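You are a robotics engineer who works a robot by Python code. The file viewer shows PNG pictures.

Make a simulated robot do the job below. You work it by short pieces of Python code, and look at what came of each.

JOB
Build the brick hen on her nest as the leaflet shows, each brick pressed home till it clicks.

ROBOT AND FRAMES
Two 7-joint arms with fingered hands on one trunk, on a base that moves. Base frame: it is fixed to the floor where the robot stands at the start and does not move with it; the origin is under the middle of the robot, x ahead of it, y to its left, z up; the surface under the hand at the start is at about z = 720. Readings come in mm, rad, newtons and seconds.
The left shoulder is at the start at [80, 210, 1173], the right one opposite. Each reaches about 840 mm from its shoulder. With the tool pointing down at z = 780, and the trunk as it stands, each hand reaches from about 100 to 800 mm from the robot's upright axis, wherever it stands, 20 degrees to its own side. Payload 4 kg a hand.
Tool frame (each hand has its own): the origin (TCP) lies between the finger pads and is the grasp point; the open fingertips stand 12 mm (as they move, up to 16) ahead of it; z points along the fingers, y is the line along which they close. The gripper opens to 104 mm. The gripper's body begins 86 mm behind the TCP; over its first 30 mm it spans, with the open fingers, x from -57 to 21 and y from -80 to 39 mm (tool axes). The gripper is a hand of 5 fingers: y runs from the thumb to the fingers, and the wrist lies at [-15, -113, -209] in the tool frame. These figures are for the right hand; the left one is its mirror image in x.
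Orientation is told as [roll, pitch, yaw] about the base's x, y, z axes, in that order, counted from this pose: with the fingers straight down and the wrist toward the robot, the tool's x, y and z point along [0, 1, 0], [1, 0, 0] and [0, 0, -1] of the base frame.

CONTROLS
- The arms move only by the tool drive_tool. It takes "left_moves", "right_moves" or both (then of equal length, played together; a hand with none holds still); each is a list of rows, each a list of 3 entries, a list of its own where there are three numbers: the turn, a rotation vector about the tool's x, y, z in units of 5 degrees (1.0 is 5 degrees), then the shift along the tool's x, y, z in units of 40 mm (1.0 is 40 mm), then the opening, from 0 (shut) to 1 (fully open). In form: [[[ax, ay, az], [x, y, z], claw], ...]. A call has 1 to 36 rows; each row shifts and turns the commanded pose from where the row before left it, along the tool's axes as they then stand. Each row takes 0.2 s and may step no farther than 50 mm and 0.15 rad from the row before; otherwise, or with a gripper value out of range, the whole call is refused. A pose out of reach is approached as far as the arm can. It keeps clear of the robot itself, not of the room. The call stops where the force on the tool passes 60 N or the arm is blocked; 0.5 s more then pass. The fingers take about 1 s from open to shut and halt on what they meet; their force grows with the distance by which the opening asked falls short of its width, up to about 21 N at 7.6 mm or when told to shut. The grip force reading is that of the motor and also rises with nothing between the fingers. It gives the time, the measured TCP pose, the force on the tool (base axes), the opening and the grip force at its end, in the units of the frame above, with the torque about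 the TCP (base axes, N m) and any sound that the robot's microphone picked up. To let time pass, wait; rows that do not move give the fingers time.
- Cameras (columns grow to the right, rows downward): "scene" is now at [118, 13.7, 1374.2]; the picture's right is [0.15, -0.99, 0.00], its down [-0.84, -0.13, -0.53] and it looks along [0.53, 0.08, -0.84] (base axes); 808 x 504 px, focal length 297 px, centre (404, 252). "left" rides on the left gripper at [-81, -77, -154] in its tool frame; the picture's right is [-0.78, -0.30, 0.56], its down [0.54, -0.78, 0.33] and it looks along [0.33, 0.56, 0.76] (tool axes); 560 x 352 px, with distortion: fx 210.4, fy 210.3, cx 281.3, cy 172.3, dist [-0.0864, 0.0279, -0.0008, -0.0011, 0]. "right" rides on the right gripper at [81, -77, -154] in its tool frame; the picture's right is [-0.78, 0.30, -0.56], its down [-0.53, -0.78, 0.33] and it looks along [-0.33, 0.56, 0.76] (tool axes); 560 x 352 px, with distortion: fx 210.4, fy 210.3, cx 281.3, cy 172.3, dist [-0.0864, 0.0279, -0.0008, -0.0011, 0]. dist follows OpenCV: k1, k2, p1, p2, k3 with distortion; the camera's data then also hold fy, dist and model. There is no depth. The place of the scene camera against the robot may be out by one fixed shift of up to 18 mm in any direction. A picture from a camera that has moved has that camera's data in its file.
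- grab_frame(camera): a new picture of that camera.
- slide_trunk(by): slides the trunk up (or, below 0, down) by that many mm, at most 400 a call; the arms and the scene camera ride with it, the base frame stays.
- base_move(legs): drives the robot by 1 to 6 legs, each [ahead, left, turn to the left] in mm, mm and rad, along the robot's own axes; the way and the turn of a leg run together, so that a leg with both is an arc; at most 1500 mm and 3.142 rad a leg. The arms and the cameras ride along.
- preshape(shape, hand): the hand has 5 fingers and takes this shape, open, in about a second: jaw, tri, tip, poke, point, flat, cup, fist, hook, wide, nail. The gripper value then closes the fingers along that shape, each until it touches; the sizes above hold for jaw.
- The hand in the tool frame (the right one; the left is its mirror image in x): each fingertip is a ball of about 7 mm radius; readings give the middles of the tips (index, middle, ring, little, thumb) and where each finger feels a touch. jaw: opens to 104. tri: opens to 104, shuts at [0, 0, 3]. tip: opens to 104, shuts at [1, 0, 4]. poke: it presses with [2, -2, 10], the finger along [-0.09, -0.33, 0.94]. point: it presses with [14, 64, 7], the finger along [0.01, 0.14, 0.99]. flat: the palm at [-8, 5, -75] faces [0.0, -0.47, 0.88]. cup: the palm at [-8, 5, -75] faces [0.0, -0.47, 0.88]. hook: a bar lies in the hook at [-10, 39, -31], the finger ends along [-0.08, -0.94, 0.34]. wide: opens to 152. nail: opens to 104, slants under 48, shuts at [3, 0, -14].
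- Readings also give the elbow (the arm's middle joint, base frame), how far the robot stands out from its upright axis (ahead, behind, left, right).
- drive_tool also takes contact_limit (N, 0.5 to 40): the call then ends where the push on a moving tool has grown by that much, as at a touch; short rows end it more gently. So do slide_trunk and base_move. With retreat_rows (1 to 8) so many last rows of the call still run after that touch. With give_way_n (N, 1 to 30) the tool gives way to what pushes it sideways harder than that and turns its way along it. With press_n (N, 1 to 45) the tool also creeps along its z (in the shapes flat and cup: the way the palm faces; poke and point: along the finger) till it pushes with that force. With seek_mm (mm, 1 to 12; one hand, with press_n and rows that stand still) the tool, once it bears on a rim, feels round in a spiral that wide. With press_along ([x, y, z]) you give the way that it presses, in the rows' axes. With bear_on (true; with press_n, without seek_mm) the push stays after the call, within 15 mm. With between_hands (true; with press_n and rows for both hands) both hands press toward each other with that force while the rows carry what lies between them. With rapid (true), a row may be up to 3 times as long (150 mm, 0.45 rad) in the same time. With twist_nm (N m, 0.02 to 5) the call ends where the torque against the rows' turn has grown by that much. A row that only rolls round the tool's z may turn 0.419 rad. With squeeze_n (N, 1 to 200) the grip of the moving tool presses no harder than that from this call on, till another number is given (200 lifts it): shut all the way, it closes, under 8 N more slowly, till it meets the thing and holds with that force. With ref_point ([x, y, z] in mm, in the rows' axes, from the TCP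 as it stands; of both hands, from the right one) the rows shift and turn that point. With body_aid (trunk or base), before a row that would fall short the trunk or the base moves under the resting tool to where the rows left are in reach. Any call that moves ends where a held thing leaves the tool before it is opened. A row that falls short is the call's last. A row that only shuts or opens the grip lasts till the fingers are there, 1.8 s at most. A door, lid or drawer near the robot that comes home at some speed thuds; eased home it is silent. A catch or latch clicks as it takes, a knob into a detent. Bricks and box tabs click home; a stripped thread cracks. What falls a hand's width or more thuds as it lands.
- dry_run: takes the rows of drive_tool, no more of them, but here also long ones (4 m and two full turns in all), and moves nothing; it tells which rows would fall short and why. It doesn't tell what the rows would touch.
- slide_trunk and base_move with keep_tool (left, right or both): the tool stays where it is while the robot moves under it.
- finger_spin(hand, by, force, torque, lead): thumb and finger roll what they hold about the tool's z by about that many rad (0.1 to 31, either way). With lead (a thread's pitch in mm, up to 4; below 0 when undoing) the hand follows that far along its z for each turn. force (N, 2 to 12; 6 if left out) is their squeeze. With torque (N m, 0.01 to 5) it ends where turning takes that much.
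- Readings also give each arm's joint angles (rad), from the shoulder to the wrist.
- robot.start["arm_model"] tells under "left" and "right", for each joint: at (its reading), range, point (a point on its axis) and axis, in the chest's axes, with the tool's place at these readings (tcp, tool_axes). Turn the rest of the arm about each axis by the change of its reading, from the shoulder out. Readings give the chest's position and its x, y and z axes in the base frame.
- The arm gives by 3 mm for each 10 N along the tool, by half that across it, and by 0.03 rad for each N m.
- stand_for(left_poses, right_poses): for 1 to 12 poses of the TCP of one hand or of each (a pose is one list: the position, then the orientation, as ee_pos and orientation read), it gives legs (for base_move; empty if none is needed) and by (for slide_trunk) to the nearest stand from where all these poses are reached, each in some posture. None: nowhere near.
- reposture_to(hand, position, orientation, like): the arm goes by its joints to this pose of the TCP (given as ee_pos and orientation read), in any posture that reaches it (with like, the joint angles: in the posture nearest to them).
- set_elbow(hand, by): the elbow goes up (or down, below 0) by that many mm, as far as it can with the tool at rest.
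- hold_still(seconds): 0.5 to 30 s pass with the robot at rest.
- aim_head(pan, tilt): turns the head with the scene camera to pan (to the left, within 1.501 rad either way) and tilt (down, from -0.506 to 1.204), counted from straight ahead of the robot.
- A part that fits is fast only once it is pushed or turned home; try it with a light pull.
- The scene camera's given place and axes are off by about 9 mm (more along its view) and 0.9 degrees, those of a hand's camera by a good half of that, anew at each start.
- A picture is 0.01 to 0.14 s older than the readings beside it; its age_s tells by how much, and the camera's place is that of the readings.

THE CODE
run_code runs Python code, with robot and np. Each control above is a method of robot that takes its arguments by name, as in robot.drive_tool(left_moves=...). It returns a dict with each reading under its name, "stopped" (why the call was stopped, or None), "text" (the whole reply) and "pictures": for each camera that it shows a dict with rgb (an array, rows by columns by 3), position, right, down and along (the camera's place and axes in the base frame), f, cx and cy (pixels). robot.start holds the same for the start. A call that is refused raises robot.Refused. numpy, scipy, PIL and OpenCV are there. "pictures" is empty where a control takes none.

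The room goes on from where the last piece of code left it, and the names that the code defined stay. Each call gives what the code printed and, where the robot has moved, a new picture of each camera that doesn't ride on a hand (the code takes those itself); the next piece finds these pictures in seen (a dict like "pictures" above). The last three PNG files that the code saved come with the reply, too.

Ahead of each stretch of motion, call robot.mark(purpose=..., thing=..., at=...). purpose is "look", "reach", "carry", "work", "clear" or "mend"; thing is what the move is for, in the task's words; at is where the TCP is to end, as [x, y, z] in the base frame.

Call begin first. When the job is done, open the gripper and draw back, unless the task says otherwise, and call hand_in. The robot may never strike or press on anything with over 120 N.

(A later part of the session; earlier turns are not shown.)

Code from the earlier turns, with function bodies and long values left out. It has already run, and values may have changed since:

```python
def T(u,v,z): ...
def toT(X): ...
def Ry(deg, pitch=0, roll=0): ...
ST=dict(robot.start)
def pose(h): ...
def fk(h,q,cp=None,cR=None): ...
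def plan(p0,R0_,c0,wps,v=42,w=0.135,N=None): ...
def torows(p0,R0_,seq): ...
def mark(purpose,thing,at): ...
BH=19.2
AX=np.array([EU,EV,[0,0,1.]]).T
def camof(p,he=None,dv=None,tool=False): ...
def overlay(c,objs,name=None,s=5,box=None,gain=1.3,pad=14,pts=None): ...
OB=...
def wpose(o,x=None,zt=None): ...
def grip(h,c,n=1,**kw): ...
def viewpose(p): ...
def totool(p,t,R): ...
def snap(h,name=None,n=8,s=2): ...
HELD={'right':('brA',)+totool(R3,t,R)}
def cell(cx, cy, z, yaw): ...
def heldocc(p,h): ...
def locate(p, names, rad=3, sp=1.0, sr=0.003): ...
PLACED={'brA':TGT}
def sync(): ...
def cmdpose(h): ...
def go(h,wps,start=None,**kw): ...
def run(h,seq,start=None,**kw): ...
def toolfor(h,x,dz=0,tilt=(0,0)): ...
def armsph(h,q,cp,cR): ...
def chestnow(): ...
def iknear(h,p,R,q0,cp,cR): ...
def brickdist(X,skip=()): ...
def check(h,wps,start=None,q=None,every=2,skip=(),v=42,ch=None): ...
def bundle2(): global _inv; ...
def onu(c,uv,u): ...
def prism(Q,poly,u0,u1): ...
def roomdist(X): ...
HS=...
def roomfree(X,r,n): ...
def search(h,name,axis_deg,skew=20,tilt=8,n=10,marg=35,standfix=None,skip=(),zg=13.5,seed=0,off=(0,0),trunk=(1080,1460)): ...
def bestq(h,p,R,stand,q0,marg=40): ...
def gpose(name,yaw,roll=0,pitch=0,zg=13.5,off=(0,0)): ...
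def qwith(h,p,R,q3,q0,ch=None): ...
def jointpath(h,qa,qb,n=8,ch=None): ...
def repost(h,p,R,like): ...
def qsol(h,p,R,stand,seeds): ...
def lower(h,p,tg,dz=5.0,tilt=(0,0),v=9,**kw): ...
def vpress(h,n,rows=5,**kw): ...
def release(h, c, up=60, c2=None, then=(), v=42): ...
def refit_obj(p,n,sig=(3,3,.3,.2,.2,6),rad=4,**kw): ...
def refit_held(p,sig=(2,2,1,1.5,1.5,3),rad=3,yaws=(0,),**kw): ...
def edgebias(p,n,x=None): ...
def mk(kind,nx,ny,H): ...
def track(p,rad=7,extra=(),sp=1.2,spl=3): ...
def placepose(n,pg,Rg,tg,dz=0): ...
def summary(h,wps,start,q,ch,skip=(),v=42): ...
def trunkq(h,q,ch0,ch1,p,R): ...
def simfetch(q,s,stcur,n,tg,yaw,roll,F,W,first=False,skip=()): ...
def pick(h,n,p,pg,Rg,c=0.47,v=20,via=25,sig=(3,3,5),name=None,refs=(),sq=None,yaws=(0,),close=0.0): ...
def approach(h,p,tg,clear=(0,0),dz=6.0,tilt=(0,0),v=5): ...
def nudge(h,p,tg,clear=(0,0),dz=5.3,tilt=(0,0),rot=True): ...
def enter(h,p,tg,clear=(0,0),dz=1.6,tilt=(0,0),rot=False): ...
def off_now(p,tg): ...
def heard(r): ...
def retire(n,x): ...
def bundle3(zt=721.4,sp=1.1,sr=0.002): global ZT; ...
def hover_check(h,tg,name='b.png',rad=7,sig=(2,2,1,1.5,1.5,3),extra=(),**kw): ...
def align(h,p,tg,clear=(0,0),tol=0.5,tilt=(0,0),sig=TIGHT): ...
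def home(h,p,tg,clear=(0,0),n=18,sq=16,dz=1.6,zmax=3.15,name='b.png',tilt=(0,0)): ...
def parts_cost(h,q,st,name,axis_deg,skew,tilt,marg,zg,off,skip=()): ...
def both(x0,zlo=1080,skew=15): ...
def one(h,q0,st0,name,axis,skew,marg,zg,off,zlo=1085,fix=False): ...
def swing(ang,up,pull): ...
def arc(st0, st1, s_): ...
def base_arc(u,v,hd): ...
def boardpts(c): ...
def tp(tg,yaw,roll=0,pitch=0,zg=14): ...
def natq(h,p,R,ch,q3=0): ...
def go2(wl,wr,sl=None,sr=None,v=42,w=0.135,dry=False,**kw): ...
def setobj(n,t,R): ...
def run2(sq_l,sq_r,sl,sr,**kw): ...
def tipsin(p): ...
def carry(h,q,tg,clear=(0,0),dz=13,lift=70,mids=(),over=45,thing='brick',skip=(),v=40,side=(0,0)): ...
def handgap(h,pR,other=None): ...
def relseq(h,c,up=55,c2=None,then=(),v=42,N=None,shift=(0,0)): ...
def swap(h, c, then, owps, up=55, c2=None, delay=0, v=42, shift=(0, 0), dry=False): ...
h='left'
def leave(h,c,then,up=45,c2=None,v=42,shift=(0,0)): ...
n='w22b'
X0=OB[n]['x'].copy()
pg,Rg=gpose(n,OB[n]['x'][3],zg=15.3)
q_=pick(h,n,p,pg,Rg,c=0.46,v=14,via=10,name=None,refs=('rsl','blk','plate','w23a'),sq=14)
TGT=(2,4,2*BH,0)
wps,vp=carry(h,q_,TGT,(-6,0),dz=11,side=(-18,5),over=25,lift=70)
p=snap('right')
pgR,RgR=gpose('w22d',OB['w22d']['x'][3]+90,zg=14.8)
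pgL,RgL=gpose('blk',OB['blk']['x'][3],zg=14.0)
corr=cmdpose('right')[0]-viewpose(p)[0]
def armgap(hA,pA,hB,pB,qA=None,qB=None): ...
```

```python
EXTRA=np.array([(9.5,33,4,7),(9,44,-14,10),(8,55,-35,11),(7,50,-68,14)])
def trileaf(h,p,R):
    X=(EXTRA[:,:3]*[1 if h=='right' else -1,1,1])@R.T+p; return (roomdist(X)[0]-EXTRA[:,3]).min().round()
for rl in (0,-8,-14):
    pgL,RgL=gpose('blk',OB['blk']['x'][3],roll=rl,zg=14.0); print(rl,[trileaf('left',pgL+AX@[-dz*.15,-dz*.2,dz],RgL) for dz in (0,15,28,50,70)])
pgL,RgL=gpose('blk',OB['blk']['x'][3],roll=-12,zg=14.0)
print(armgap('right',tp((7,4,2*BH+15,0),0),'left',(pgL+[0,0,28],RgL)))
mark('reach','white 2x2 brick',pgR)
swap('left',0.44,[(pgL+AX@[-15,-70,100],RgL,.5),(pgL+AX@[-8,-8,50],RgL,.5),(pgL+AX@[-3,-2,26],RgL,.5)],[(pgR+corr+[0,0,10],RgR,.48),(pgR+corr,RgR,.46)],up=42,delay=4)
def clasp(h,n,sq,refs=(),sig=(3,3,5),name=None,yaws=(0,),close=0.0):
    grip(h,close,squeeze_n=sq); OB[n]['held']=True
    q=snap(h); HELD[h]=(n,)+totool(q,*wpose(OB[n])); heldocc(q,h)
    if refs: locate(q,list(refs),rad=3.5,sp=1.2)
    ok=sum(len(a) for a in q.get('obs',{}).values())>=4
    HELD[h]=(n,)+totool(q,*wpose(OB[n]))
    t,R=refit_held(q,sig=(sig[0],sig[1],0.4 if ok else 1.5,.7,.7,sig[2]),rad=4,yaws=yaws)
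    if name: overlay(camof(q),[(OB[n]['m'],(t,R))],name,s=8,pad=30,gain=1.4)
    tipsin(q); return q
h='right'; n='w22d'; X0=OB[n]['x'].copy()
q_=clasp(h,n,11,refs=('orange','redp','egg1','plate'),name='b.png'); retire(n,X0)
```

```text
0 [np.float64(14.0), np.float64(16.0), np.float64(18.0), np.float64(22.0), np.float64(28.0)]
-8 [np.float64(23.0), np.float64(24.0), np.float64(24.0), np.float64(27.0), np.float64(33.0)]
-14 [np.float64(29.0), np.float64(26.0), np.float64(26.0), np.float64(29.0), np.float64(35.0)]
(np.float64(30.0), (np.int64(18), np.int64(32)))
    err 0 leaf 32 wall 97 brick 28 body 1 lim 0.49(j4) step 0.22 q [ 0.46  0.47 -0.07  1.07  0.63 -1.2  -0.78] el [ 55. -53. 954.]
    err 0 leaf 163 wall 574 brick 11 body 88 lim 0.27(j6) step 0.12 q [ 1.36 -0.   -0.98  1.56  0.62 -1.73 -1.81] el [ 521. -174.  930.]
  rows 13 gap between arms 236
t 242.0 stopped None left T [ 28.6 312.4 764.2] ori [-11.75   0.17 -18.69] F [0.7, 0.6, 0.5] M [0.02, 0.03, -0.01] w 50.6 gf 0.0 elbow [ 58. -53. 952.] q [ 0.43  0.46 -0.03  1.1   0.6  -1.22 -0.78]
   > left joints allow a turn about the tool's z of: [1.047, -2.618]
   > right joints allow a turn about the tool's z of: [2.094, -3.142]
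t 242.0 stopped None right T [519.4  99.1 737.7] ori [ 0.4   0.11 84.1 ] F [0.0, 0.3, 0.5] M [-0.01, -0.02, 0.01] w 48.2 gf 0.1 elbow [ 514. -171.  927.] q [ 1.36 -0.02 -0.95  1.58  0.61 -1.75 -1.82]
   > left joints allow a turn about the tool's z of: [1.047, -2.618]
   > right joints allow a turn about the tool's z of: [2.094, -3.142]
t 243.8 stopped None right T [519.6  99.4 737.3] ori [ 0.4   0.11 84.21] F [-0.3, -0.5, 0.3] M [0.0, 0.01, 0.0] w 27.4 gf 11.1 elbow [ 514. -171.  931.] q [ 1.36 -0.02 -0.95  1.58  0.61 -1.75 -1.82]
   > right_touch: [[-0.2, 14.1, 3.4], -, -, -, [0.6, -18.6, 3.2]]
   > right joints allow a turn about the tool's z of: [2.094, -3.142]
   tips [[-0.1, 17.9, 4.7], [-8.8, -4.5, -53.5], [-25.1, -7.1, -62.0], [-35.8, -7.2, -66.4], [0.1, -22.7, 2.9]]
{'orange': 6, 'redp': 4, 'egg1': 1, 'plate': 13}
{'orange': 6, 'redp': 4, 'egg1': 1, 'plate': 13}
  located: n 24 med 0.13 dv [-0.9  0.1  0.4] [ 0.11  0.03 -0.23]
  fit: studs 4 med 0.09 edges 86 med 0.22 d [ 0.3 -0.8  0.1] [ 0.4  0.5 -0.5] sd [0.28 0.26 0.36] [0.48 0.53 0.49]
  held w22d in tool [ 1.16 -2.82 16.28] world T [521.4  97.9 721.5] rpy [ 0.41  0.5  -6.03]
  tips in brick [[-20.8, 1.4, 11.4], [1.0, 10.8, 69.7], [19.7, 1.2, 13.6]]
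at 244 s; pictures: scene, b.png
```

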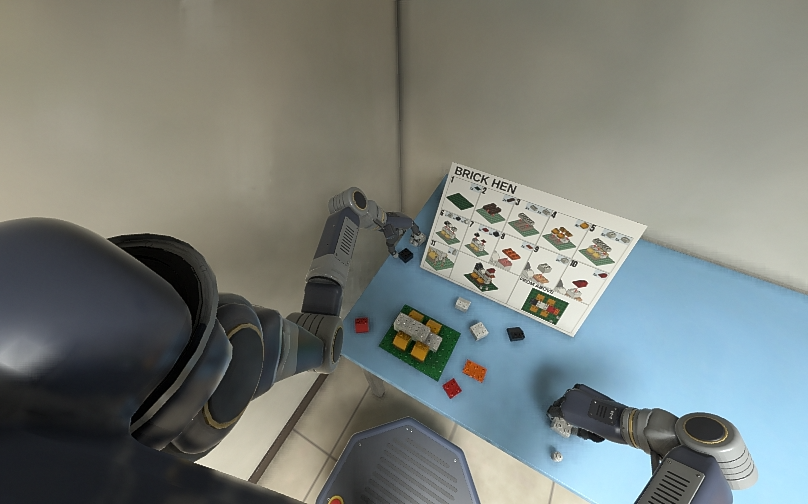

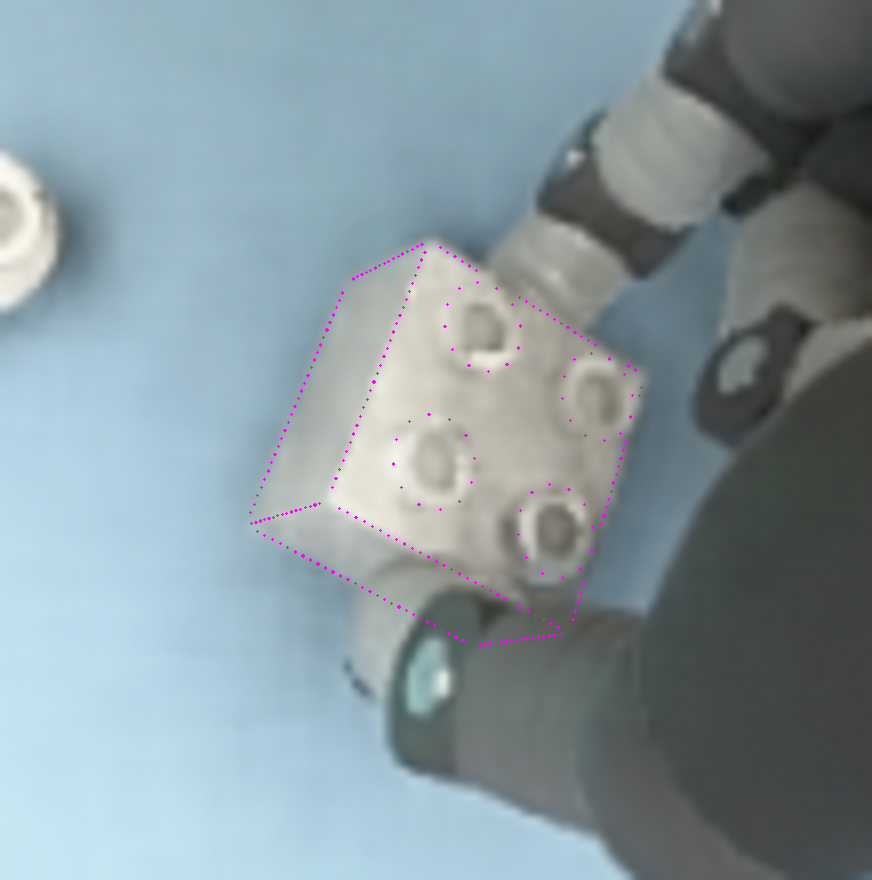

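```python
TGT=(7,4,2*BH,-90)
wps,vp=carry(h,q_,TGT,(6,0),dz=11,side=(25,0),over=28,lift=70)
print(armgap('right',wps[-1][:2],'left',pose('left')))
mark('carry','white 2x2 brick',toolfor(h,cell(*TGT))[0])
go(h,wps,start=vp,v=40)
p=hover_check(h,TGT,name='a.png',sig=(.9,.9,.4,.7,.8,2)); tipsin(p)
d,a=off_now(p,TGT); assert abs(d-[6,0,11]).max()<4 and abs(a).max()<3.5
p=align(h,p,TGT,clear=(0.6,0),tol=0.55)
mark('work','white 2x2 brick',toolfor(h,cell(*TGT))[0])
p,ok=home(h,p,TGT,clear=(0.6,0),n=18,sq=16); tipsin(p)
```

```text
err 0 leaf 158 wall 332 brick 27 body -62 lim 0.00(j2) step 0.33 q [ 1.2  -1.12 -1.15  1.55 -1.32 -0.57  0.37] el [ 282. -272. 1107.]
    brick clearance (np.float64(6.699609910338701), 'w23b', array([224., 118., 793.]))
(np.float64(35.0), (np.int64(18), np.int64(32)))
t 249.2 stopped None right T [224.9 116.6 792.5] ori [ 0.74  0.34 -0.01] F [-0.7, -0.5, 1.0] M [-0.01, -0.03, 0.0] w 27.4 gf 10.8 elbow [519. -89. 934.] q [-0.35  0.25 -0.86  1.57 -0.4  -1.5   1.21]
   > right_touch: [[0.2, 13.4, 4.2], -, -, -, [0.9, -17.9, 2.9]]
   > right joints allow a turn about the tool's z of: [1.047, -4.189]
   err [ 0.5 -1.7 -0.9] [-0.23  0.04 -0.62]
  plate [185.31 114.27   0.    -0.69] moved [ 0.27 -1.42 -0.04] {'plate': 21, 'y1': 2, 'y4': 2, 'w23b': 6, 'w22b': 4} med 0.09 dv [-0.   0.2  0.1] [-0.07 -0.03 -0.  ]
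  fit: studs 4 med 0.08 edges 83 med 0.16 d [ 0.  -0.3  0.1] [-0.6  0.3  0.2] sd [0.27 0.23 0.35] [0.45 0.54 0.44]
  held w22d in tool [ 1.42 -2.87 16.14] world T [223.3 113.8 776.5] rpy [ -0.66   0.42 -89.82]
  OFF target (u,v,z) [ 5.96 -0.09 10.33] rot [0.42 0.66 0.87]
  tips in brick [[-20.9, 1.6, 11.1], [-1.1, 10.0, 73.5], [19.6, 1.3, 13.5]]
t 250.0 stopped None right T [219.1 117.5 789.9] ori [ 0.06  0.92 -1.04] F [-0.5, -0.4, -0.2] M [0.02, 0.02, 0.0] w 24.7 gf 11.3 elbow [513. -77. 940.] q [-0.39  0.29 -0.86  1.53 -0.38 -1.52  1.25]
   > right_touch: [[0.6, 14.8, 3.9], -, -, -, [0.4, -17.1, 3.6]]
   > right joints allow a turn about the tool's z of: [1.047, -4.189]
   err [-0.3  0.5  1.6] [0.09 0.01 0.15]
  plate [185.21 114.92   0.    -0.61] moved [-0.1   0.64  0.08] {'plate': 20, 'y1': 2, 'y4': 2, 'w23b': 6, 'w22b': 4} med 0.11 dv [ 0.  -0.1 -0.8] [ 0.07 -0.02  0.  ]
  fit: studs 4 med 0.12 edges 48 med 0.29 d [-0.6 -0.5  0.1] [ 0.2 -0.7 -0.4] sd [0.21 0.22 0.26] [0.42 0.47 0.5 ]
  held w22d in tool [ 1.89 -2.28 16.04] world T [217.2 114.9 773.1] rpy [  0.23  -0.71 -91.29]
  OFF target (u,v,z) [-0.    0.32  6.95] rot [-0.72 -0.22 -0.68]
t 250.7 stopped None right T [218.3 117.4 785.4] ori [ 0.06  0.86 -1.04] F [-0.8, 0.8, 3.4] M [-0.03, 0.04, 0.04] w 25.5 gf 10.7 elbow [515. -82. 940.] q [-0.39  0.28 -0.86  1.52 -0.39 -1.5   1.26]
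   > right_touch: [[1.0, 13.7, 3.9], -, -, -, [0.9, -16.6, 2.8]]
   > right joints allow a turn about the tool's z of: [2.269, -4.189]
  plate [184.78 115.04   0.    -0.44] moved [-0.43  0.12  0.17] {'plate': 20, 'y1': 2, 'y4': 2, 'w23b': 6, 'w22b': 4} med 0.08 dv [ 0.1 -0.  -0.1] [ 0.08  0.06 -0.  ]
  fit: studs 4 med 0.14 edges 44 med 0.25 d [0.1 0.2 0.1] [-0.1 -0.4  0.5] sd [0.26 0.27 0.34] [0.5  0.61 0.51]
  held w22d in tool [ 1.7  -2.39 15.93] world T [216.6 114.8 769.4] rpy [ 8.000e-02 -1.070e+00 -9.078e+01]
  OFF target (u,v,z) [-0.17 -0.    3.24] rot [-1.07 -0.07 -0.34]
t 251.9 stopped None right T [217.1 118.9 780.8] ori [ 0.4   0.46 -0.93] F [-2.5, 0.3, 16.4] M [0.04, 0.09, 0.0] w 26.8 gf 16.0 elbow [516. -82. 939.] q [-0.39  0.28 -0.86  1.5  -0.39 -1.48  1.26]
   > right_touch: [[-0.5, 13.4, 3.0], -, -, -, [0.5, -18.0, 3.5]]
   > right joints allow a turn about the tool's z of: [2.094, -4.014]
   > heard: click
   tips [[-0.1, 17.4, 3.2], [-7.6, -2.9, -58.4], [1.0, -23.2, 3.8]]
  plate [184.18 115.57   0.    -0.4 ] moved [-0.6   0.53  0.04] {'plate': 19, 'y1': 2, 'y4': 1, 'w23b': 6, 'w22b': 4} med 0.11 dv [ 0.1 -0.1 -0.5] [-0.02 -0.02  0.  ]
  fit: studs 4 med 0.08 edges 19 med 0.30 d [0.7 0.8 1.2] [-0.3  0.5  0.4] sd [0.72 0.75 1.03] [0.99 0.97 0.62]
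  held w22d in tool [ 0.94 -3.11 14.74] world T [216.1 115.6 765.6] rpy [ -0.47  -0.28 -90.3 ]
  OFF target (u,v,z) [-0.05  0.22 -0.52] rot [-0.28  0.47  0.1 ]
CLICK
  tips in brick [[-20.5, 1.2, 11.5], [-0.4, 8.4, 73.2], [20.1, -0.3, 11.0]]
at 252 s; pictures: scene, a.png, b.png
```

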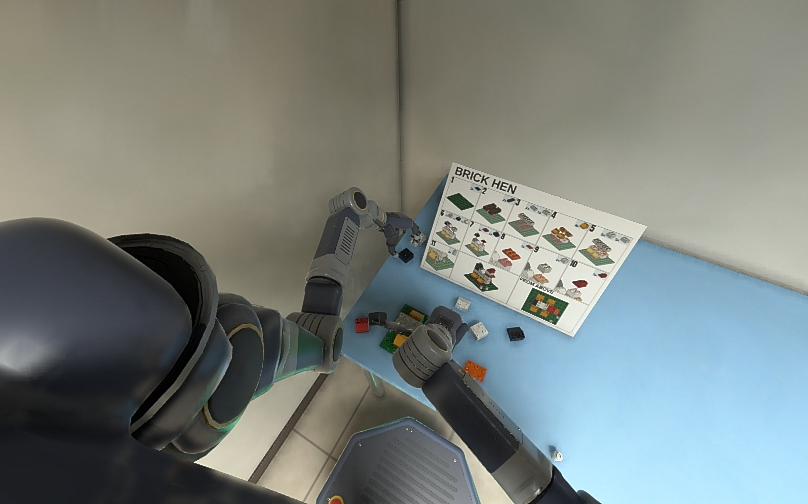

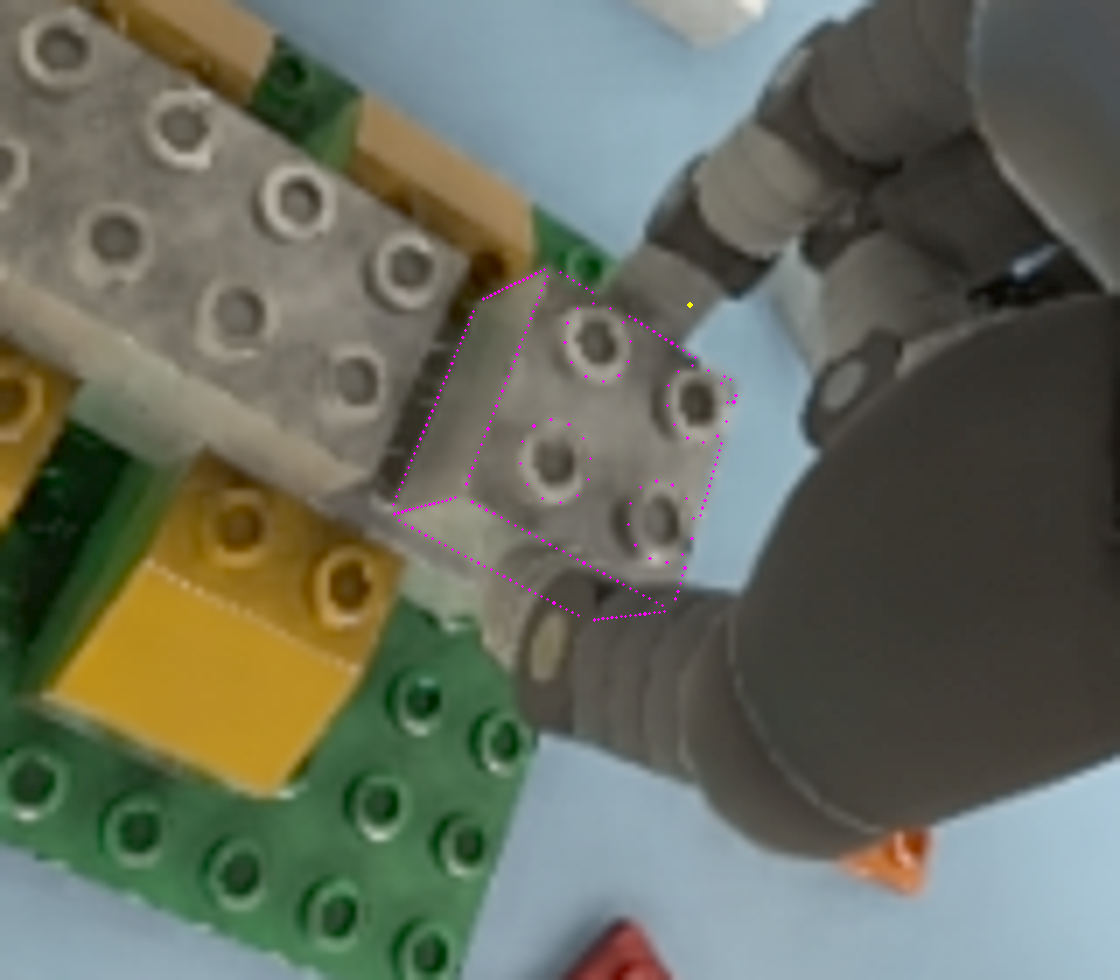

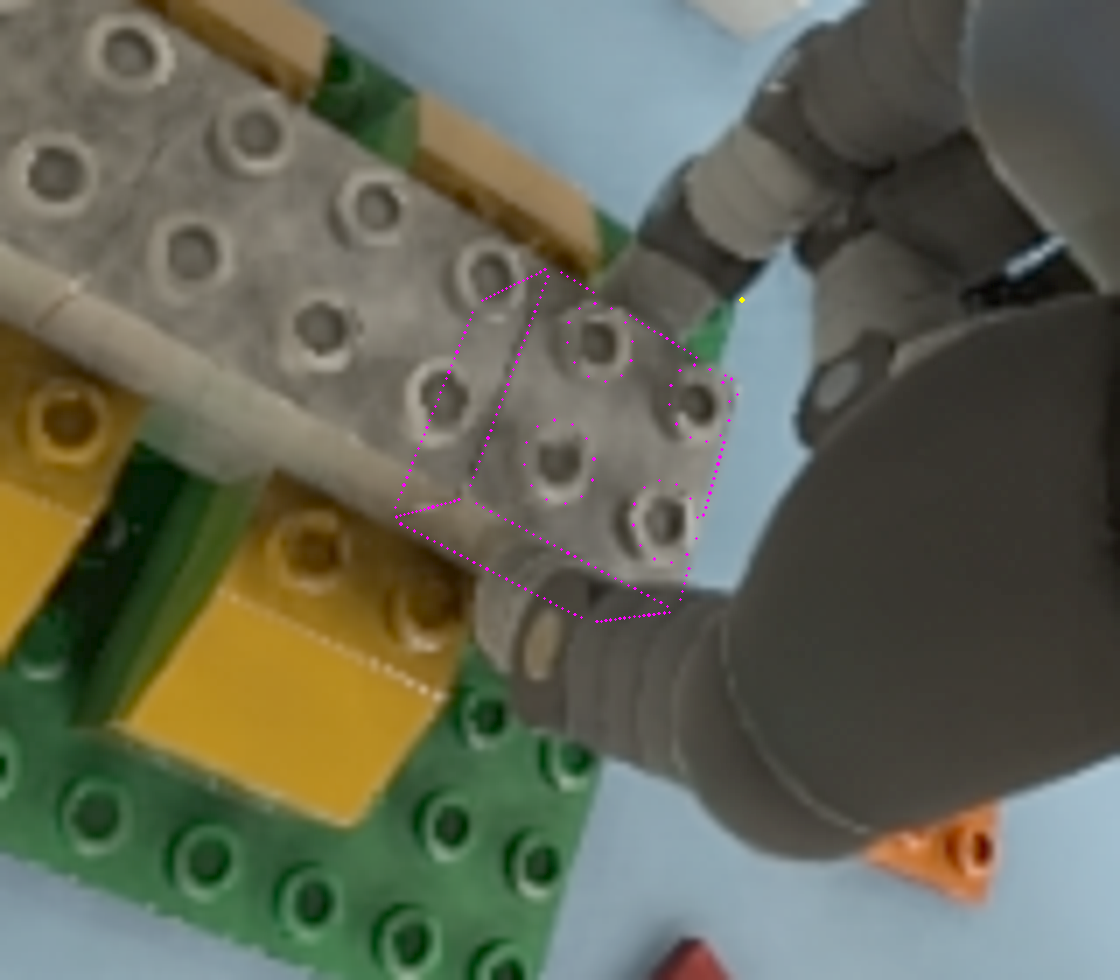

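```python
PLACED['w22d']=TGT; sync()
p=snap('left','a.png'); locate(p,['wsl','w22c','blue','plate'],rad=4,sp=1.5); refit_obj(p,'blk',rad=4)
overlay(camof(p),[(OB['blk']['m'],wpose(OB['blk']))],'b.png',s=8,pad=35,gain=2.0)
pgL,RgL=gpose('blk',OB['blk']['x'][3],roll=-12,zg=14.0); corr=cmdpose('left')[0]-viewpose(p)[0]; print('corr',corr@AX)
pgR,RgR=gpose('wsl',OB['wsl']['x'][3],zg=12.5,off=(-2,0))
thenR=[(T(238,195,850),Ry(45),.5),(pgR+AX@[0,-8,80],RgR,.5),(pgR+[0,0,30],RgR,.5)]; owL=[(pgL+corr+[0,0,10],RgL,.48),(pgL+corr,RgL,.46)]
swap('right',0.44,thenR,owL,up=42,delay=5,dry=True)
print(armgap('left',tp((2,4,3*BH+15,0),0,-12),'right',(pgR+[0,0,30],RgR)))
```

```text
{'wsl': 2, 'w22c': 1, 'blue': 4, 'plate': 6}
{'wsl': 2, 'w22c': 0, 'blue': 4, 'plate': 6}
  located: n 12 med 0.11 dv [-0.5 -0.   0.3] [ 0.22 -0.23 -0.15]
  fit: studs 4 med 0.08 edges 128 med 0.09 d [-0.3 -1.  -0. ] [-0.  -0.  -0.3] sd [0.13 0.15 0.29] [0.19 0.19 0.45]
   blk [ 32.2 314.    0.  -19. ] was [ 32.8 314.9   0.  -18.6]
corr [ 0.89707326  0.34672586 -1.06335922]
    err 0 leaf 45 wall 325 brick 32 body 94 lim 0.44(j6) step 0.19 q [-0.04  0.7  -0.76  0.9   1.04 -1.13 -1.13] el [533.  27. 992.]
    err 0 leaf 30 wall 107 brick 12 body 146 lim 0.87(j6) step 0.11 q [ 0.42  0.47 -0.02  0.99  0.63 -1.13 -0.85] el [ 59. -50. 954.]
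  rows 20 gap between arms 32
(np.float64(75.0), (np.int64(3), np.int64(6)))
at 252 s; pictures: scene, a.png, b.png
```

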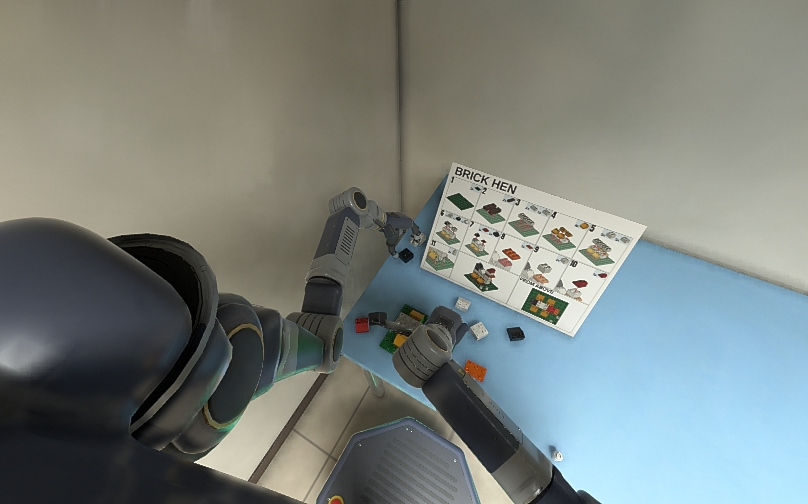

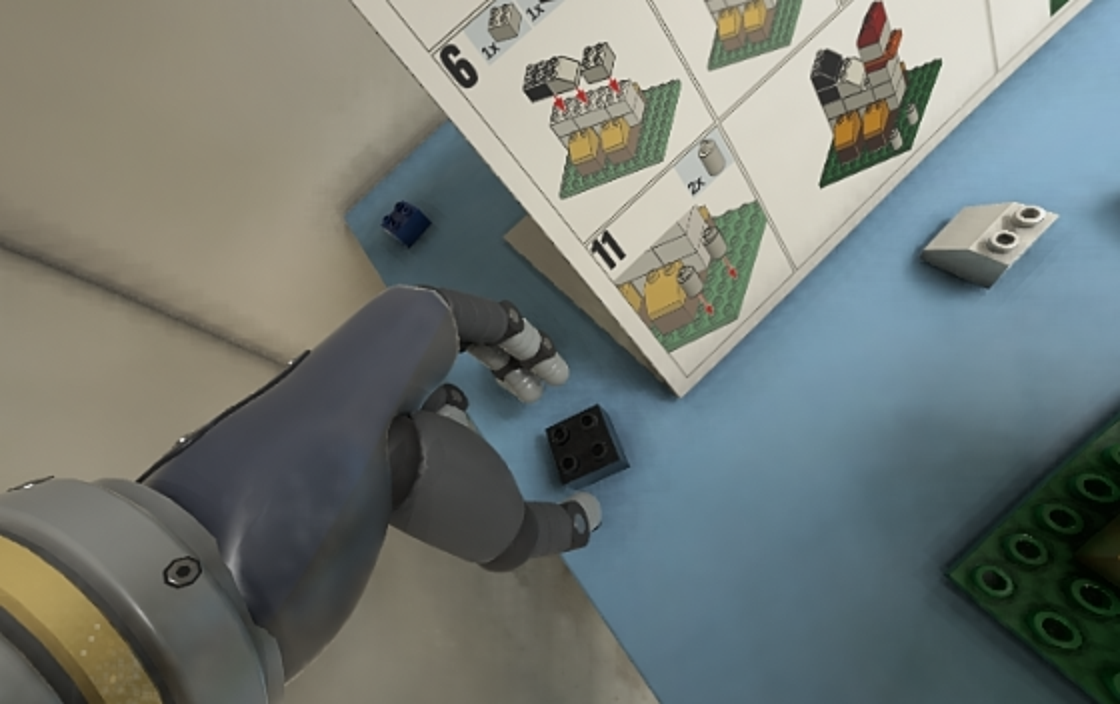

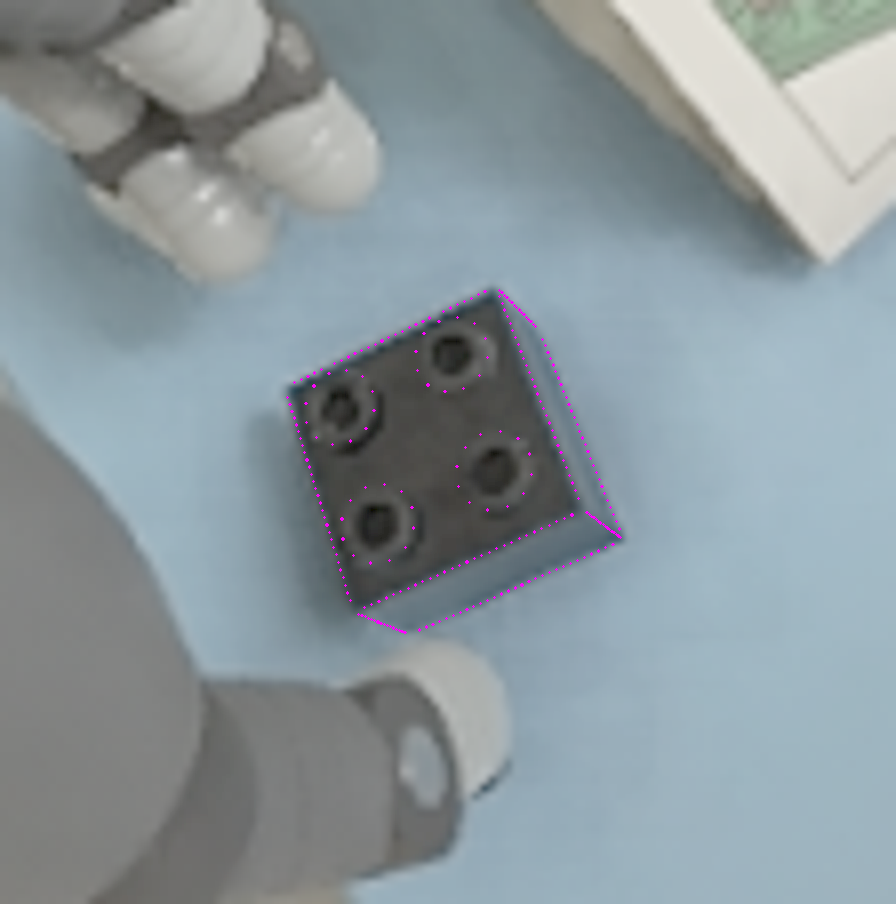

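```python
mark('reach','black 2x2 brick',pgL)
swap('right',0.44,thenR,owL,up=42,delay=11)
h='left'; n='blk'; X0=OB[n]['x'].copy()
q_=clasp(h,n,14,refs=('wsl','blue','plate'),name='b.png'); retire(n,X0)
TGT=(2,4,3*BH,0)
vp=viewpose(q_)
wps,vp=carry(h,q_,TGT,(0,0),dz=11,side=(-15,10),over=35,lift=45,mids=[(vp[0]+AX@[5,-60,110],vp[1],None)])
```

```text
err 0 leaf 45 wall 325 brick 32 body 94 lim 0.44(j6) step 0.19 q [-0.04  0.7  -0.76  0.9   1.04 -1.13 -1.13] el [533.  27. 992.]
    err 0 leaf 30 wall 107 brick 12 body 146 lim 0.87(j6) step 0.11 q [ 0.42  0.47 -0.02  0.99  0.63 -1.13 -0.85] el [ 59. -50. 954.]
  rows 20 gap between arms 32
t 256.4 stopped None left T [ 31.6 313.9 737.1] ori [-11.8    0.29 -18.8 ] F [-0.2, 0.3, -0.6] M [0.0, 0.02, 0.02] w 48.1 gf 0.1 elbow [ 61. -52. 953.] q [ 0.42  0.45 -0.02  1.02  0.62 -1.15 -0.83]
   > left joints allow a turn about the tool's z of: [0.873, -2.443]
   > right joints allow a turn about the tool's z of: [2.967, -0.698]
t 256.4 stopped None right T [238.8 250.3 766.3] ori [ 1.700e-01 -6.000e-02  9.034e+01] F [-0.3, -0.5, -1.1] M [-0.03, 0.03, 0.01] w 51.8 gf 0.1 elbow [538.  26. 988.] q [-0.03  0.68 -0.78  0.94  1.03 -1.13 -1.1 ]
   > left joints allow a turn about the tool's z of: [0.873, -2.443]
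   > right joints allow a turn about the tool's z of: [2.967, -0.698]
t 257.7 stopped None left T [ 31.7 314.  737. ] ori [-11.8    0.29 -18.8 ] F [0.0, 0.4, -0.2] M [-0.04, -0.01, -0.02] w 28.0 gf 14.2 elbow [ 61. -52. 953.] q [ 0.42  0.45 -0.02  1.02  0.62 -1.15 -0.83]
   > left_touch: [[-7.9, 14.0, 3.4], [8.6, 14.0, 3.7], -, -, [-0.5, -16.7, 3.1]]
   > left joints allow a turn about the tool's z of: [0.873, -2.443]
   tips [[-9.5, 18.5, 4.0], [9.0, 19.8, 4.4], [25.0, -7.2, -56.8], [37.3, -7.8, -62.8], [-0.2, -22.5, 3.0]]
{'wsl': 0, 'blue': 4, 'plate': 2}
{'wsl': 0, 'blue': 4, 'plate': 2}
  located: n 6 med 0.10 dv [-0.1  0.4  0.9] [ 0.15  0.01 -0.21]
  fit: studs 4 med 0.05 edges 94 med 0.12 d [-0.6 -1.1 -0. ] [-0.3  0.2  0.6] sd [0.19 0.27 0.36] [0.54 0.45 0.41]
  held blk in tool [ 3.26 -1.15 16.23] world T [ 31.3 313.2 721.3] rpy [ -0.26   0.19 -18.39]
  tips in brick [[10.2, 19.5, 14.6], [-7.8, 21.0, 10.4], [0.4, -21.4, 13.6]]
    err 0 leaf 28 wall 107 brick 27 body -8 lim 0.44(j4) step 0.20 q [ 0.4  -0.4  -0.15  2.08  0.32 -1.12 -0.3 ] el [ 159. -280.  961.]
    brick clearance (np.float64(7.250000000000025), 'w22b', array([136., 117., 813.]))
at 258 s; pictures: scene, b.png
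```

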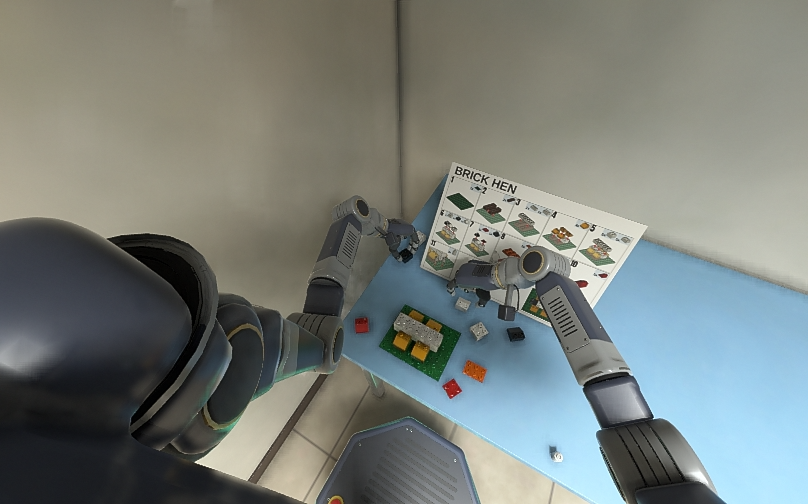

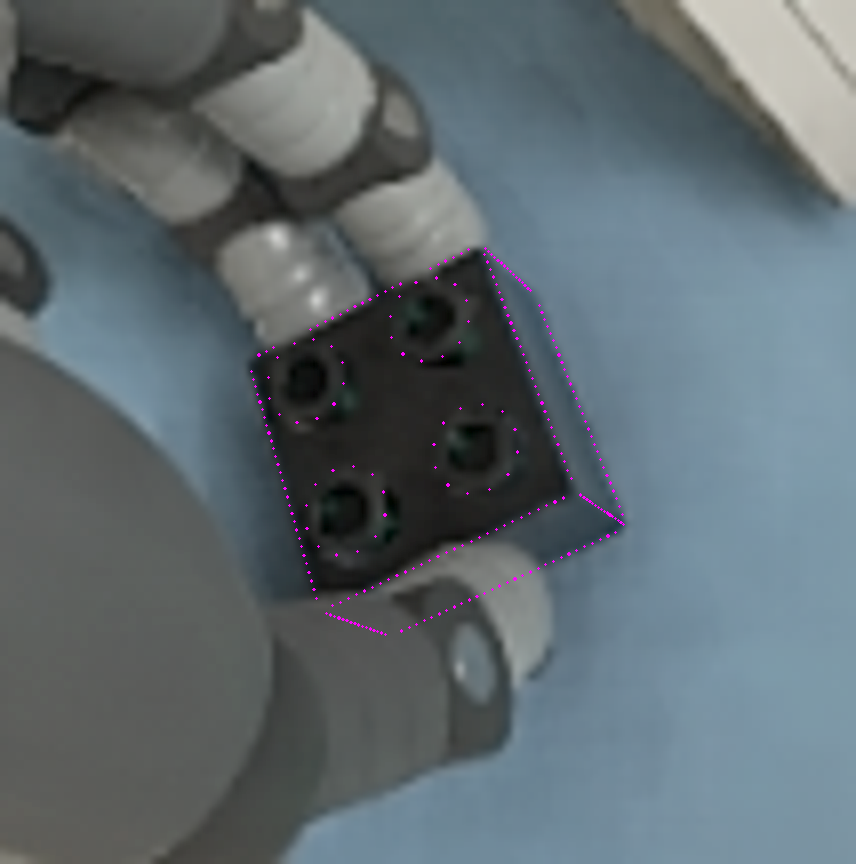

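```python
def seat(h,wps,vp,TGT,thing,clear=(0,0),hov=(0,0,11),n=19,sq=18,v=36,tol=0.55):
    mark('carry',thing,toolfor(h,cell(*TGT))[0])
    go(h,wps,start=vp,v=v)
    p=hover_check(h,TGT,name='a.png',sig=(.9,.9,.4,.7,.8,2)); tipsin(p)
    d,a=off_now(p,TGT); assert abs(d-hov).max()<4 and abs(a).max()<3.5
    p=align(h,p,TGT,clear=clear,tol=tol)
    mark('work',thing,toolfor(h,cell(*TGT))[0])
    p,ok=home(h,p,TGT,clear=clear,n=n,sq=sq); tipsin(p); return p,ok
p,ok=seat(h,wps,vp,TGT,'black 2x2 brick')
```

```text
t 260.2 stopped None left T [137.4 117.8 813.2] ori [-11.97   0.    -0.87] F [-0.8, 0.4, 0.3] M [0.01, -0.01, 0.0] w 26.1 gf 13.9 elbow [ 159. -280.  959.] q [ 0.39 -0.4  -0.14  2.08  0.32 -1.11 -0.28]
   > left_touch: [[-8.1, 14.6, 3.6], [9.3, 14.0, 3.7], -, -, [0.1, -16.9, 3.3]]
   > left joints allow a turn about the tool's z of: [1.571, -1.396]
   err [1.3 0.7 0.3] [ 0.08 -0.04 -0.18]
  plate [184.76 116.17   0.    -0.43] moved [ 0.58  0.59 -0.03] {'plate': 26, 'y1': 2, 'y4': 2, 'w23b': 6, 'w22d': 4} med 0.10 dv [-0.1 -0.1 -1.2] [ 0.09  0.03 -0.  ]
  fit: studs 4 med 0.21 edges 88 med 0.21 d [ 0.1  0.4 -0.1] [-0.4 -0.5  0.1] sd [0.22 0.28 0.37] [0.54 0.55 0.46]
  held blk in tool [ 3.17 -0.72 16.36] world T [137.5 117.  795.3] rpy [-0.48 -0.52 -0.15]
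  OFF target (u,v,z) [0.78 0.44 9.93] rot [-0.49 -0.52  0.29]
  tips in brick [[9.2, 19.6, 13.9], [-7.8, 20.5, 10.8], [0.6, -21.5, 13.4]]
t 260.7 stopped None left T [136.8 117.6 808.2] ori [-11.86  -0.34  -1.27] F [0.1, -0.1, 0.2] M [0.0, 0.0, 0.01] w 26.2 gf 14.3 elbow [ 158. -280.  961.] q [ 0.39 -0.41 -0.13  2.08  0.33 -1.1  -0.31]
   > left_touch: [[-8.2, 15.7, 4.1], [9.2, 14.3, 4.0], -, -, [0.3, -17.6, 2.5]]
   > left joints allow a turn about the tool's z of: [1.571, -1.571]
   err [0.1 0.6 0.2] [ 0.24 -0.44  0.06]
  plate [184.72 116.77   0.    -0.35] moved [-0.04  0.6   0.08] {'plate': 26, 'y1': 2, 'y4': 2, 'w23b': 6, 'w22d': 4} med 0.12 dv [ 0.  -0.1  0.6] [ 0.12  0.11 -0.  ]
  fit: studs 4 med 0.17 edges 91 med 0.21 d [-0.1 -0.2 -0. ] [-0.1  0.1  0.1] sd [0.17 0.2  0.27] [0.41 0.44 0.4 ]
  held blk in tool [ 3.23 -0.93 16.39] world T [136.9 116.8 792.1] rpy [-0.2  -0.28 -0.43]
  OFF target (u,v,z) [ 0.2  -0.31  6.76] rot [-0.21 -0.28 -0.08]
t 261.4 stopped None left T [136.2 118.  804.5] ori [-11.86  -0.46  -1.5 ] F [-0.2, -0.7, 1.1] M [0.02, 0.01, -0.02] w 26.2 gf 14.1 elbow [ 158. -280.  961.] q [ 0.39 -0.41 -0.13  2.06  0.34 -1.08 -0.32]
   > left_touch: [[-8.6, 14.6, 3.5], [9.2, 14.0, 4.5], -, -, [-0.4, -17.2, 2.9]]
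   > left joints allow a turn about the tool's z of: [1.571, -1.571]
  plate [184.51 116.24   0.    -0.36] moved [-0.21 -0.53 -0.  ] {'plate': 26, 'y1': 2, 'y4': 1, 'w23b': 5, 'w22d': 4} med 0.12 dv [ 0.   0.1 -0.2] [0.06 0.13 0.  ]
  fit: studs 4 med 0.12 edges 90 med 0.18 d [ 0. -0.  0.] [-0.3 -0.2 -0.1] sd [0.2  0.24 0.35] [0.47 0.51 0.39]
  held blk in tool [ 3.21 -0.97 16.39] world T [136.4 117.2 787.6] rpy [-0.46 -0.43 -0.75]
  OFF target (u,v,z) [-0.1   0.69  2.27] rot [-0.46 -0.43 -0.39]
t 262.6 stopped None left T [136.7 118.  798.7] ori [-11.69  -0.86  -1.39] F [-2.6, 2.1, 18.0] M [0.06, 0.08, 0.0] w 27.0 gf 18.5 elbow [ 159. -282.  964.] q [ 0.38 -0.41 -0.13  2.04  0.35 -1.06 -0.33]
   > left_touch: [[-8.9, 14.4, 3.0], [8.2, 13.2, 3.5], -, -, [0.2, -18.6, 2.6]]
   > left joints allow a turn about the tool's z of: [1.745, -0.524]
   > heard: click
   tips [[-8.9, 18.0, 2.8], [9.0, 17.6, 3.0], [1.0, -23.3, 3.0]]
  plate [184.64 115.58   0.    -0.38] moved [ 0.13 -0.67 -0.02] {'plate': 24, 'y1': 2, 'y4': 2, 'w23b': 3, 'w22d': 4} med 0.11 dv [-0.   0.1  0.7] [0.12 0.14 0.  ]
  fit: studs 4 med 0.11 edges 75 med 0.09 d [-0.4 -0.6  1.2] [ 0.1 -0.3 -0.2] sd [0.45 0.65 0.95] [0.91 0.77 0.43]
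  held blk in tool [ 3.33 -1.53 15.16] world T [136.5 116.8 783.8] rpy [ 0.14 -0.57 -0.85]
  OFF target (u,v,z) [-0.17  0.91 -1.52] rot [ 0.13 -0.57 -0.47]
CLICK
  tips in brick [[9.8, 19.2, 14.8], [-7.7, 19.0, 11.1], [-0.2, -21.9, 12.1]]
at 263 s; pictures: scene, a.png, b.png
```

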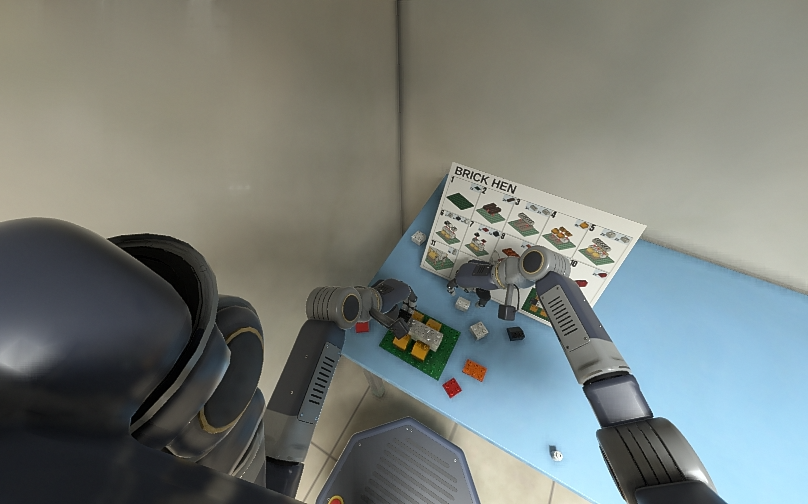

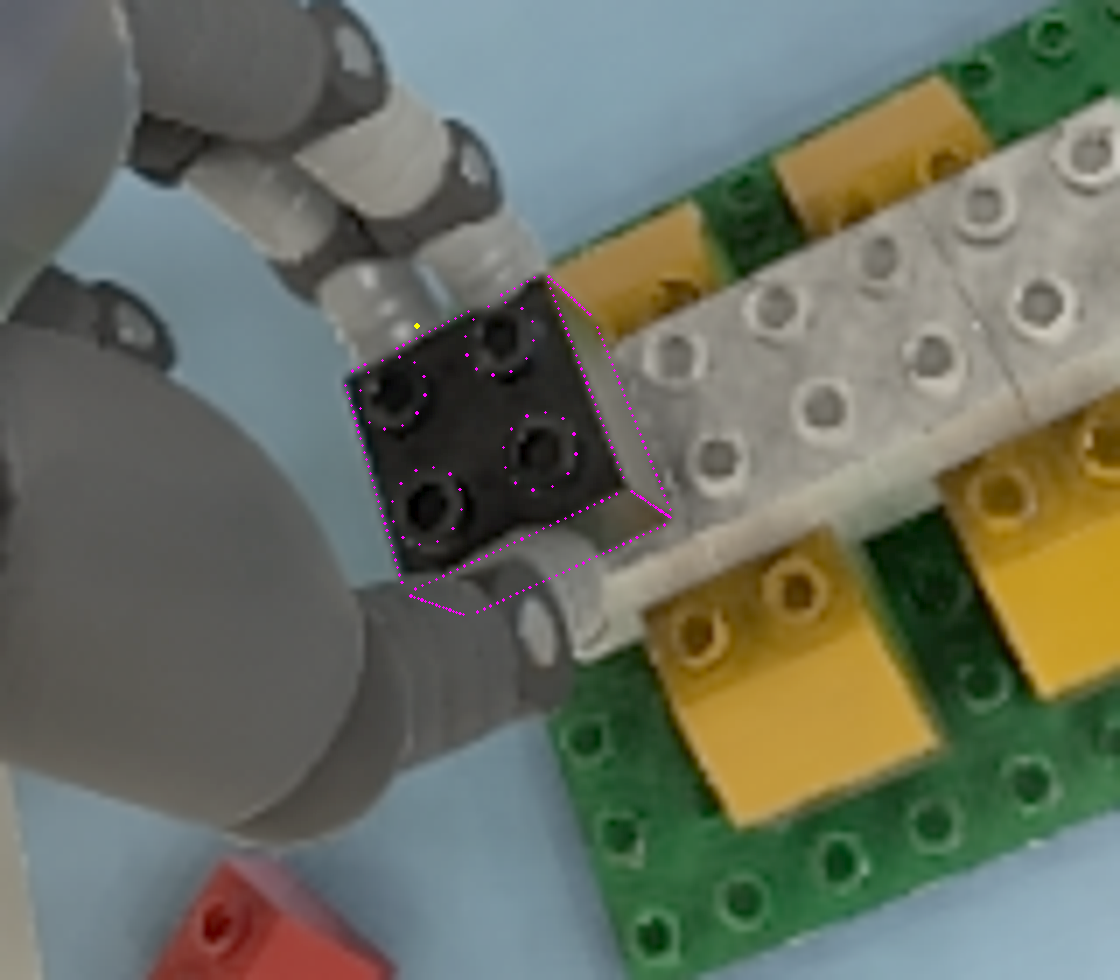

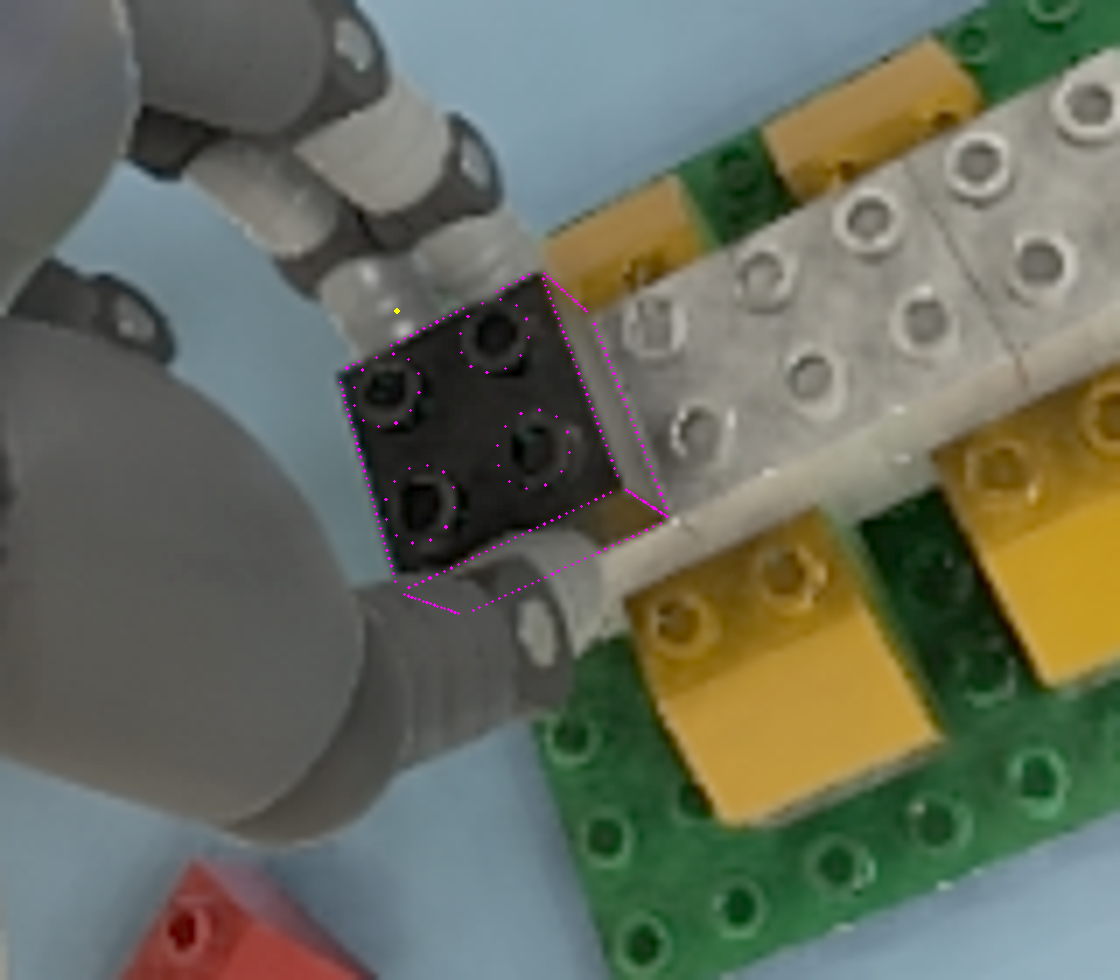

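```python
PLACED['blk']=TGT; sync()
ch=chestnow()
def rightsph(pp,q3=-0.8):
    q=qwith('right',pp[0],pp[1],q3,np.array([-.4,.3,-.8,1.5,-.4,-1.5,1.2])); return armsph('right',q,*ch)[:2]
RS=[rightsph(tp((2,4,4*BH+25,0),0)),rightsph(tp((2,4,4*BH,0),0)),rightsph(tp((4,4,3*BH,0),0,12))]
s=pose('left'); qa=iknear('left',s[0]+[0,0,45],s[1],np.array(ST['left_joint angles']),*ch)
for rl,du in ((-15,-30),(-25,-10),(-30,-4)):
    a,R=gpose('w22c',OB['w22c']['x'][3],roll=rl,zg=13.5); a=a+AX@[du,0,32]
    for q3_ in (-0.6,-1.0,-1.4):
        q=qwith('left',a,R,q3_,np.array([.8,.6,q3_,1,.9,-1,-.5])); X,r,a2,b,pts=armsph('left',q,*ch); d=roomfree(X,r,len(HS))
        g=[float((np.linalg.norm(X[:,None]-B[None],axis=2)-r[:,None]-rb[None]).min().round()) for B,rb in RS]
        print(rl,du,q3_,'err %.0f leaf %.0f wall %.0f'%(np.linalg.norm(a-a2),d[0].min(),d[1].min()),'gap',g,q.round(2),toT(pts[3]).round())
for pos,yaw,rl in [((-60,150,800),0,0),((-70,140,780),-20,0),((-50,200,790),0,-15),((-80,100,780),10,0)]:
    a,R=T(*pos),Ry(yaw,0,rl); q=qa.copy()
    for pp,RR,_ in plan(s[0]+[0,0,45],s[1],0,[(a,R,0)]): q=iknear('left',pp,RR,q,*ch)
    X,r,a2,b,pts=armsph('left',q,*ch); d=roomfree(X,r,len(HS))
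    g=[float((np.linalg.norm(X[:,None]-B[None],axis=2)-r[:,None]-rb[None]).min().round()) for B,rb in RS]
    print(pos,yaw,rl,'wall %.0f'%d[1].min(),'gap',g,q.round(2),toT(pts[3]).round())
```

```text
-15 -30 -0.6 err 0 leaf 77 wall 81 gap [-11.0, -5.0, 56.0] [ 0.61  0.8  -0.6   0.65  1.02 -0.94 -0.62] [ -16.    3. 1008.]
-15 -30 -1.0 err 0 leaf 77 wall 81 gap [24.0, 33.0, 94.0] [ 0.72  0.88 -1.    0.65  1.32 -0.84 -0.57] [ -50.    0. 1029.]
-15 -30 -1.4 err 0 leaf 77 wall 78 gap [59.0, 71.0, 127.0] [ 0.77  1.   -1.4   0.65  1.68 -0.72 -0.56] [ -78.    7. 1062.]
-25 -10 -0.6 err 0 leaf 59 wall 68 gap [-12.0, -3.0, 59.0] [ 0.58  0.86 -0.6   0.48  1.25 -0.99 -0.71] [ -18.   18. 1021.]
-25 -10 -1.0 err 0 leaf 59 wall 68 gap [19.0, 30.0, 91.0] [ 0.66  0.92 -1.    0.48  1.59 -0.9  -0.69] [ -46.   16. 1039.]
-25 -10 -1.4 err 0 leaf 59 wall 68 gap [48.0, 61.0, 119.0] [ 0.7   1.01 -1.4   0.48  1.98 -0.81 -0.72] [ -67.   23. 1066.]
-30 -4 -0.6 err 0 leaf 53 wall 58 gap [-11.0, 2.0, 62.0] [ 0.55  0.91 -0.6   0.35  1.38 -1.02 -0.78] [ -19.   29. 1032.]
-30 -4 -1.0 err 0 leaf 53 wall 58 gap [15.0, 28.0, 88.0] [ 0.61  0.96 -1.    0.35  1.74 -0.95 -0.78] [ -40.   28. 1047.]
-30 -4 -1.4 err 0 leaf 53 wall 58 gap [40.0, 54.0, 112.0] [ 0.64  1.02 -1.4   0.35  2.15 -0.89 -0.81] [ -57.   34. 1069.]
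(-60, 150, 800) 0 0 wall 91 gap [7.0, -7.0, 48.0] [ 0.58 -0.    0.18  1.78  0.45 -1.31 -0.78] [ 125. -172.  928.]
(-70, 140, 780) -20 0 wall 43 gap [41.0, 26.0, 78.0] [ 0.63  0.1   0.26  1.61  0.58 -1.49 -1.23] [ 108. -144.  928.]
(-50, 200, 790) 0 -15 wall 47 gap [21.0, 16.0, 63.0] [ 0.63  0.2   0.15  1.5   0.59 -1.39 -0.71] [  89. -123.  930.]
(-80, 100, 780) 10 0 wall 76 gap [19.0, -1.0, 55.0] [ 0.59 -0.14  0.28  1.83  0.47 -1.2  -0.75] [ 150. -206.  934.]
at 263 s; pictures: none, as the robot has not moved
```

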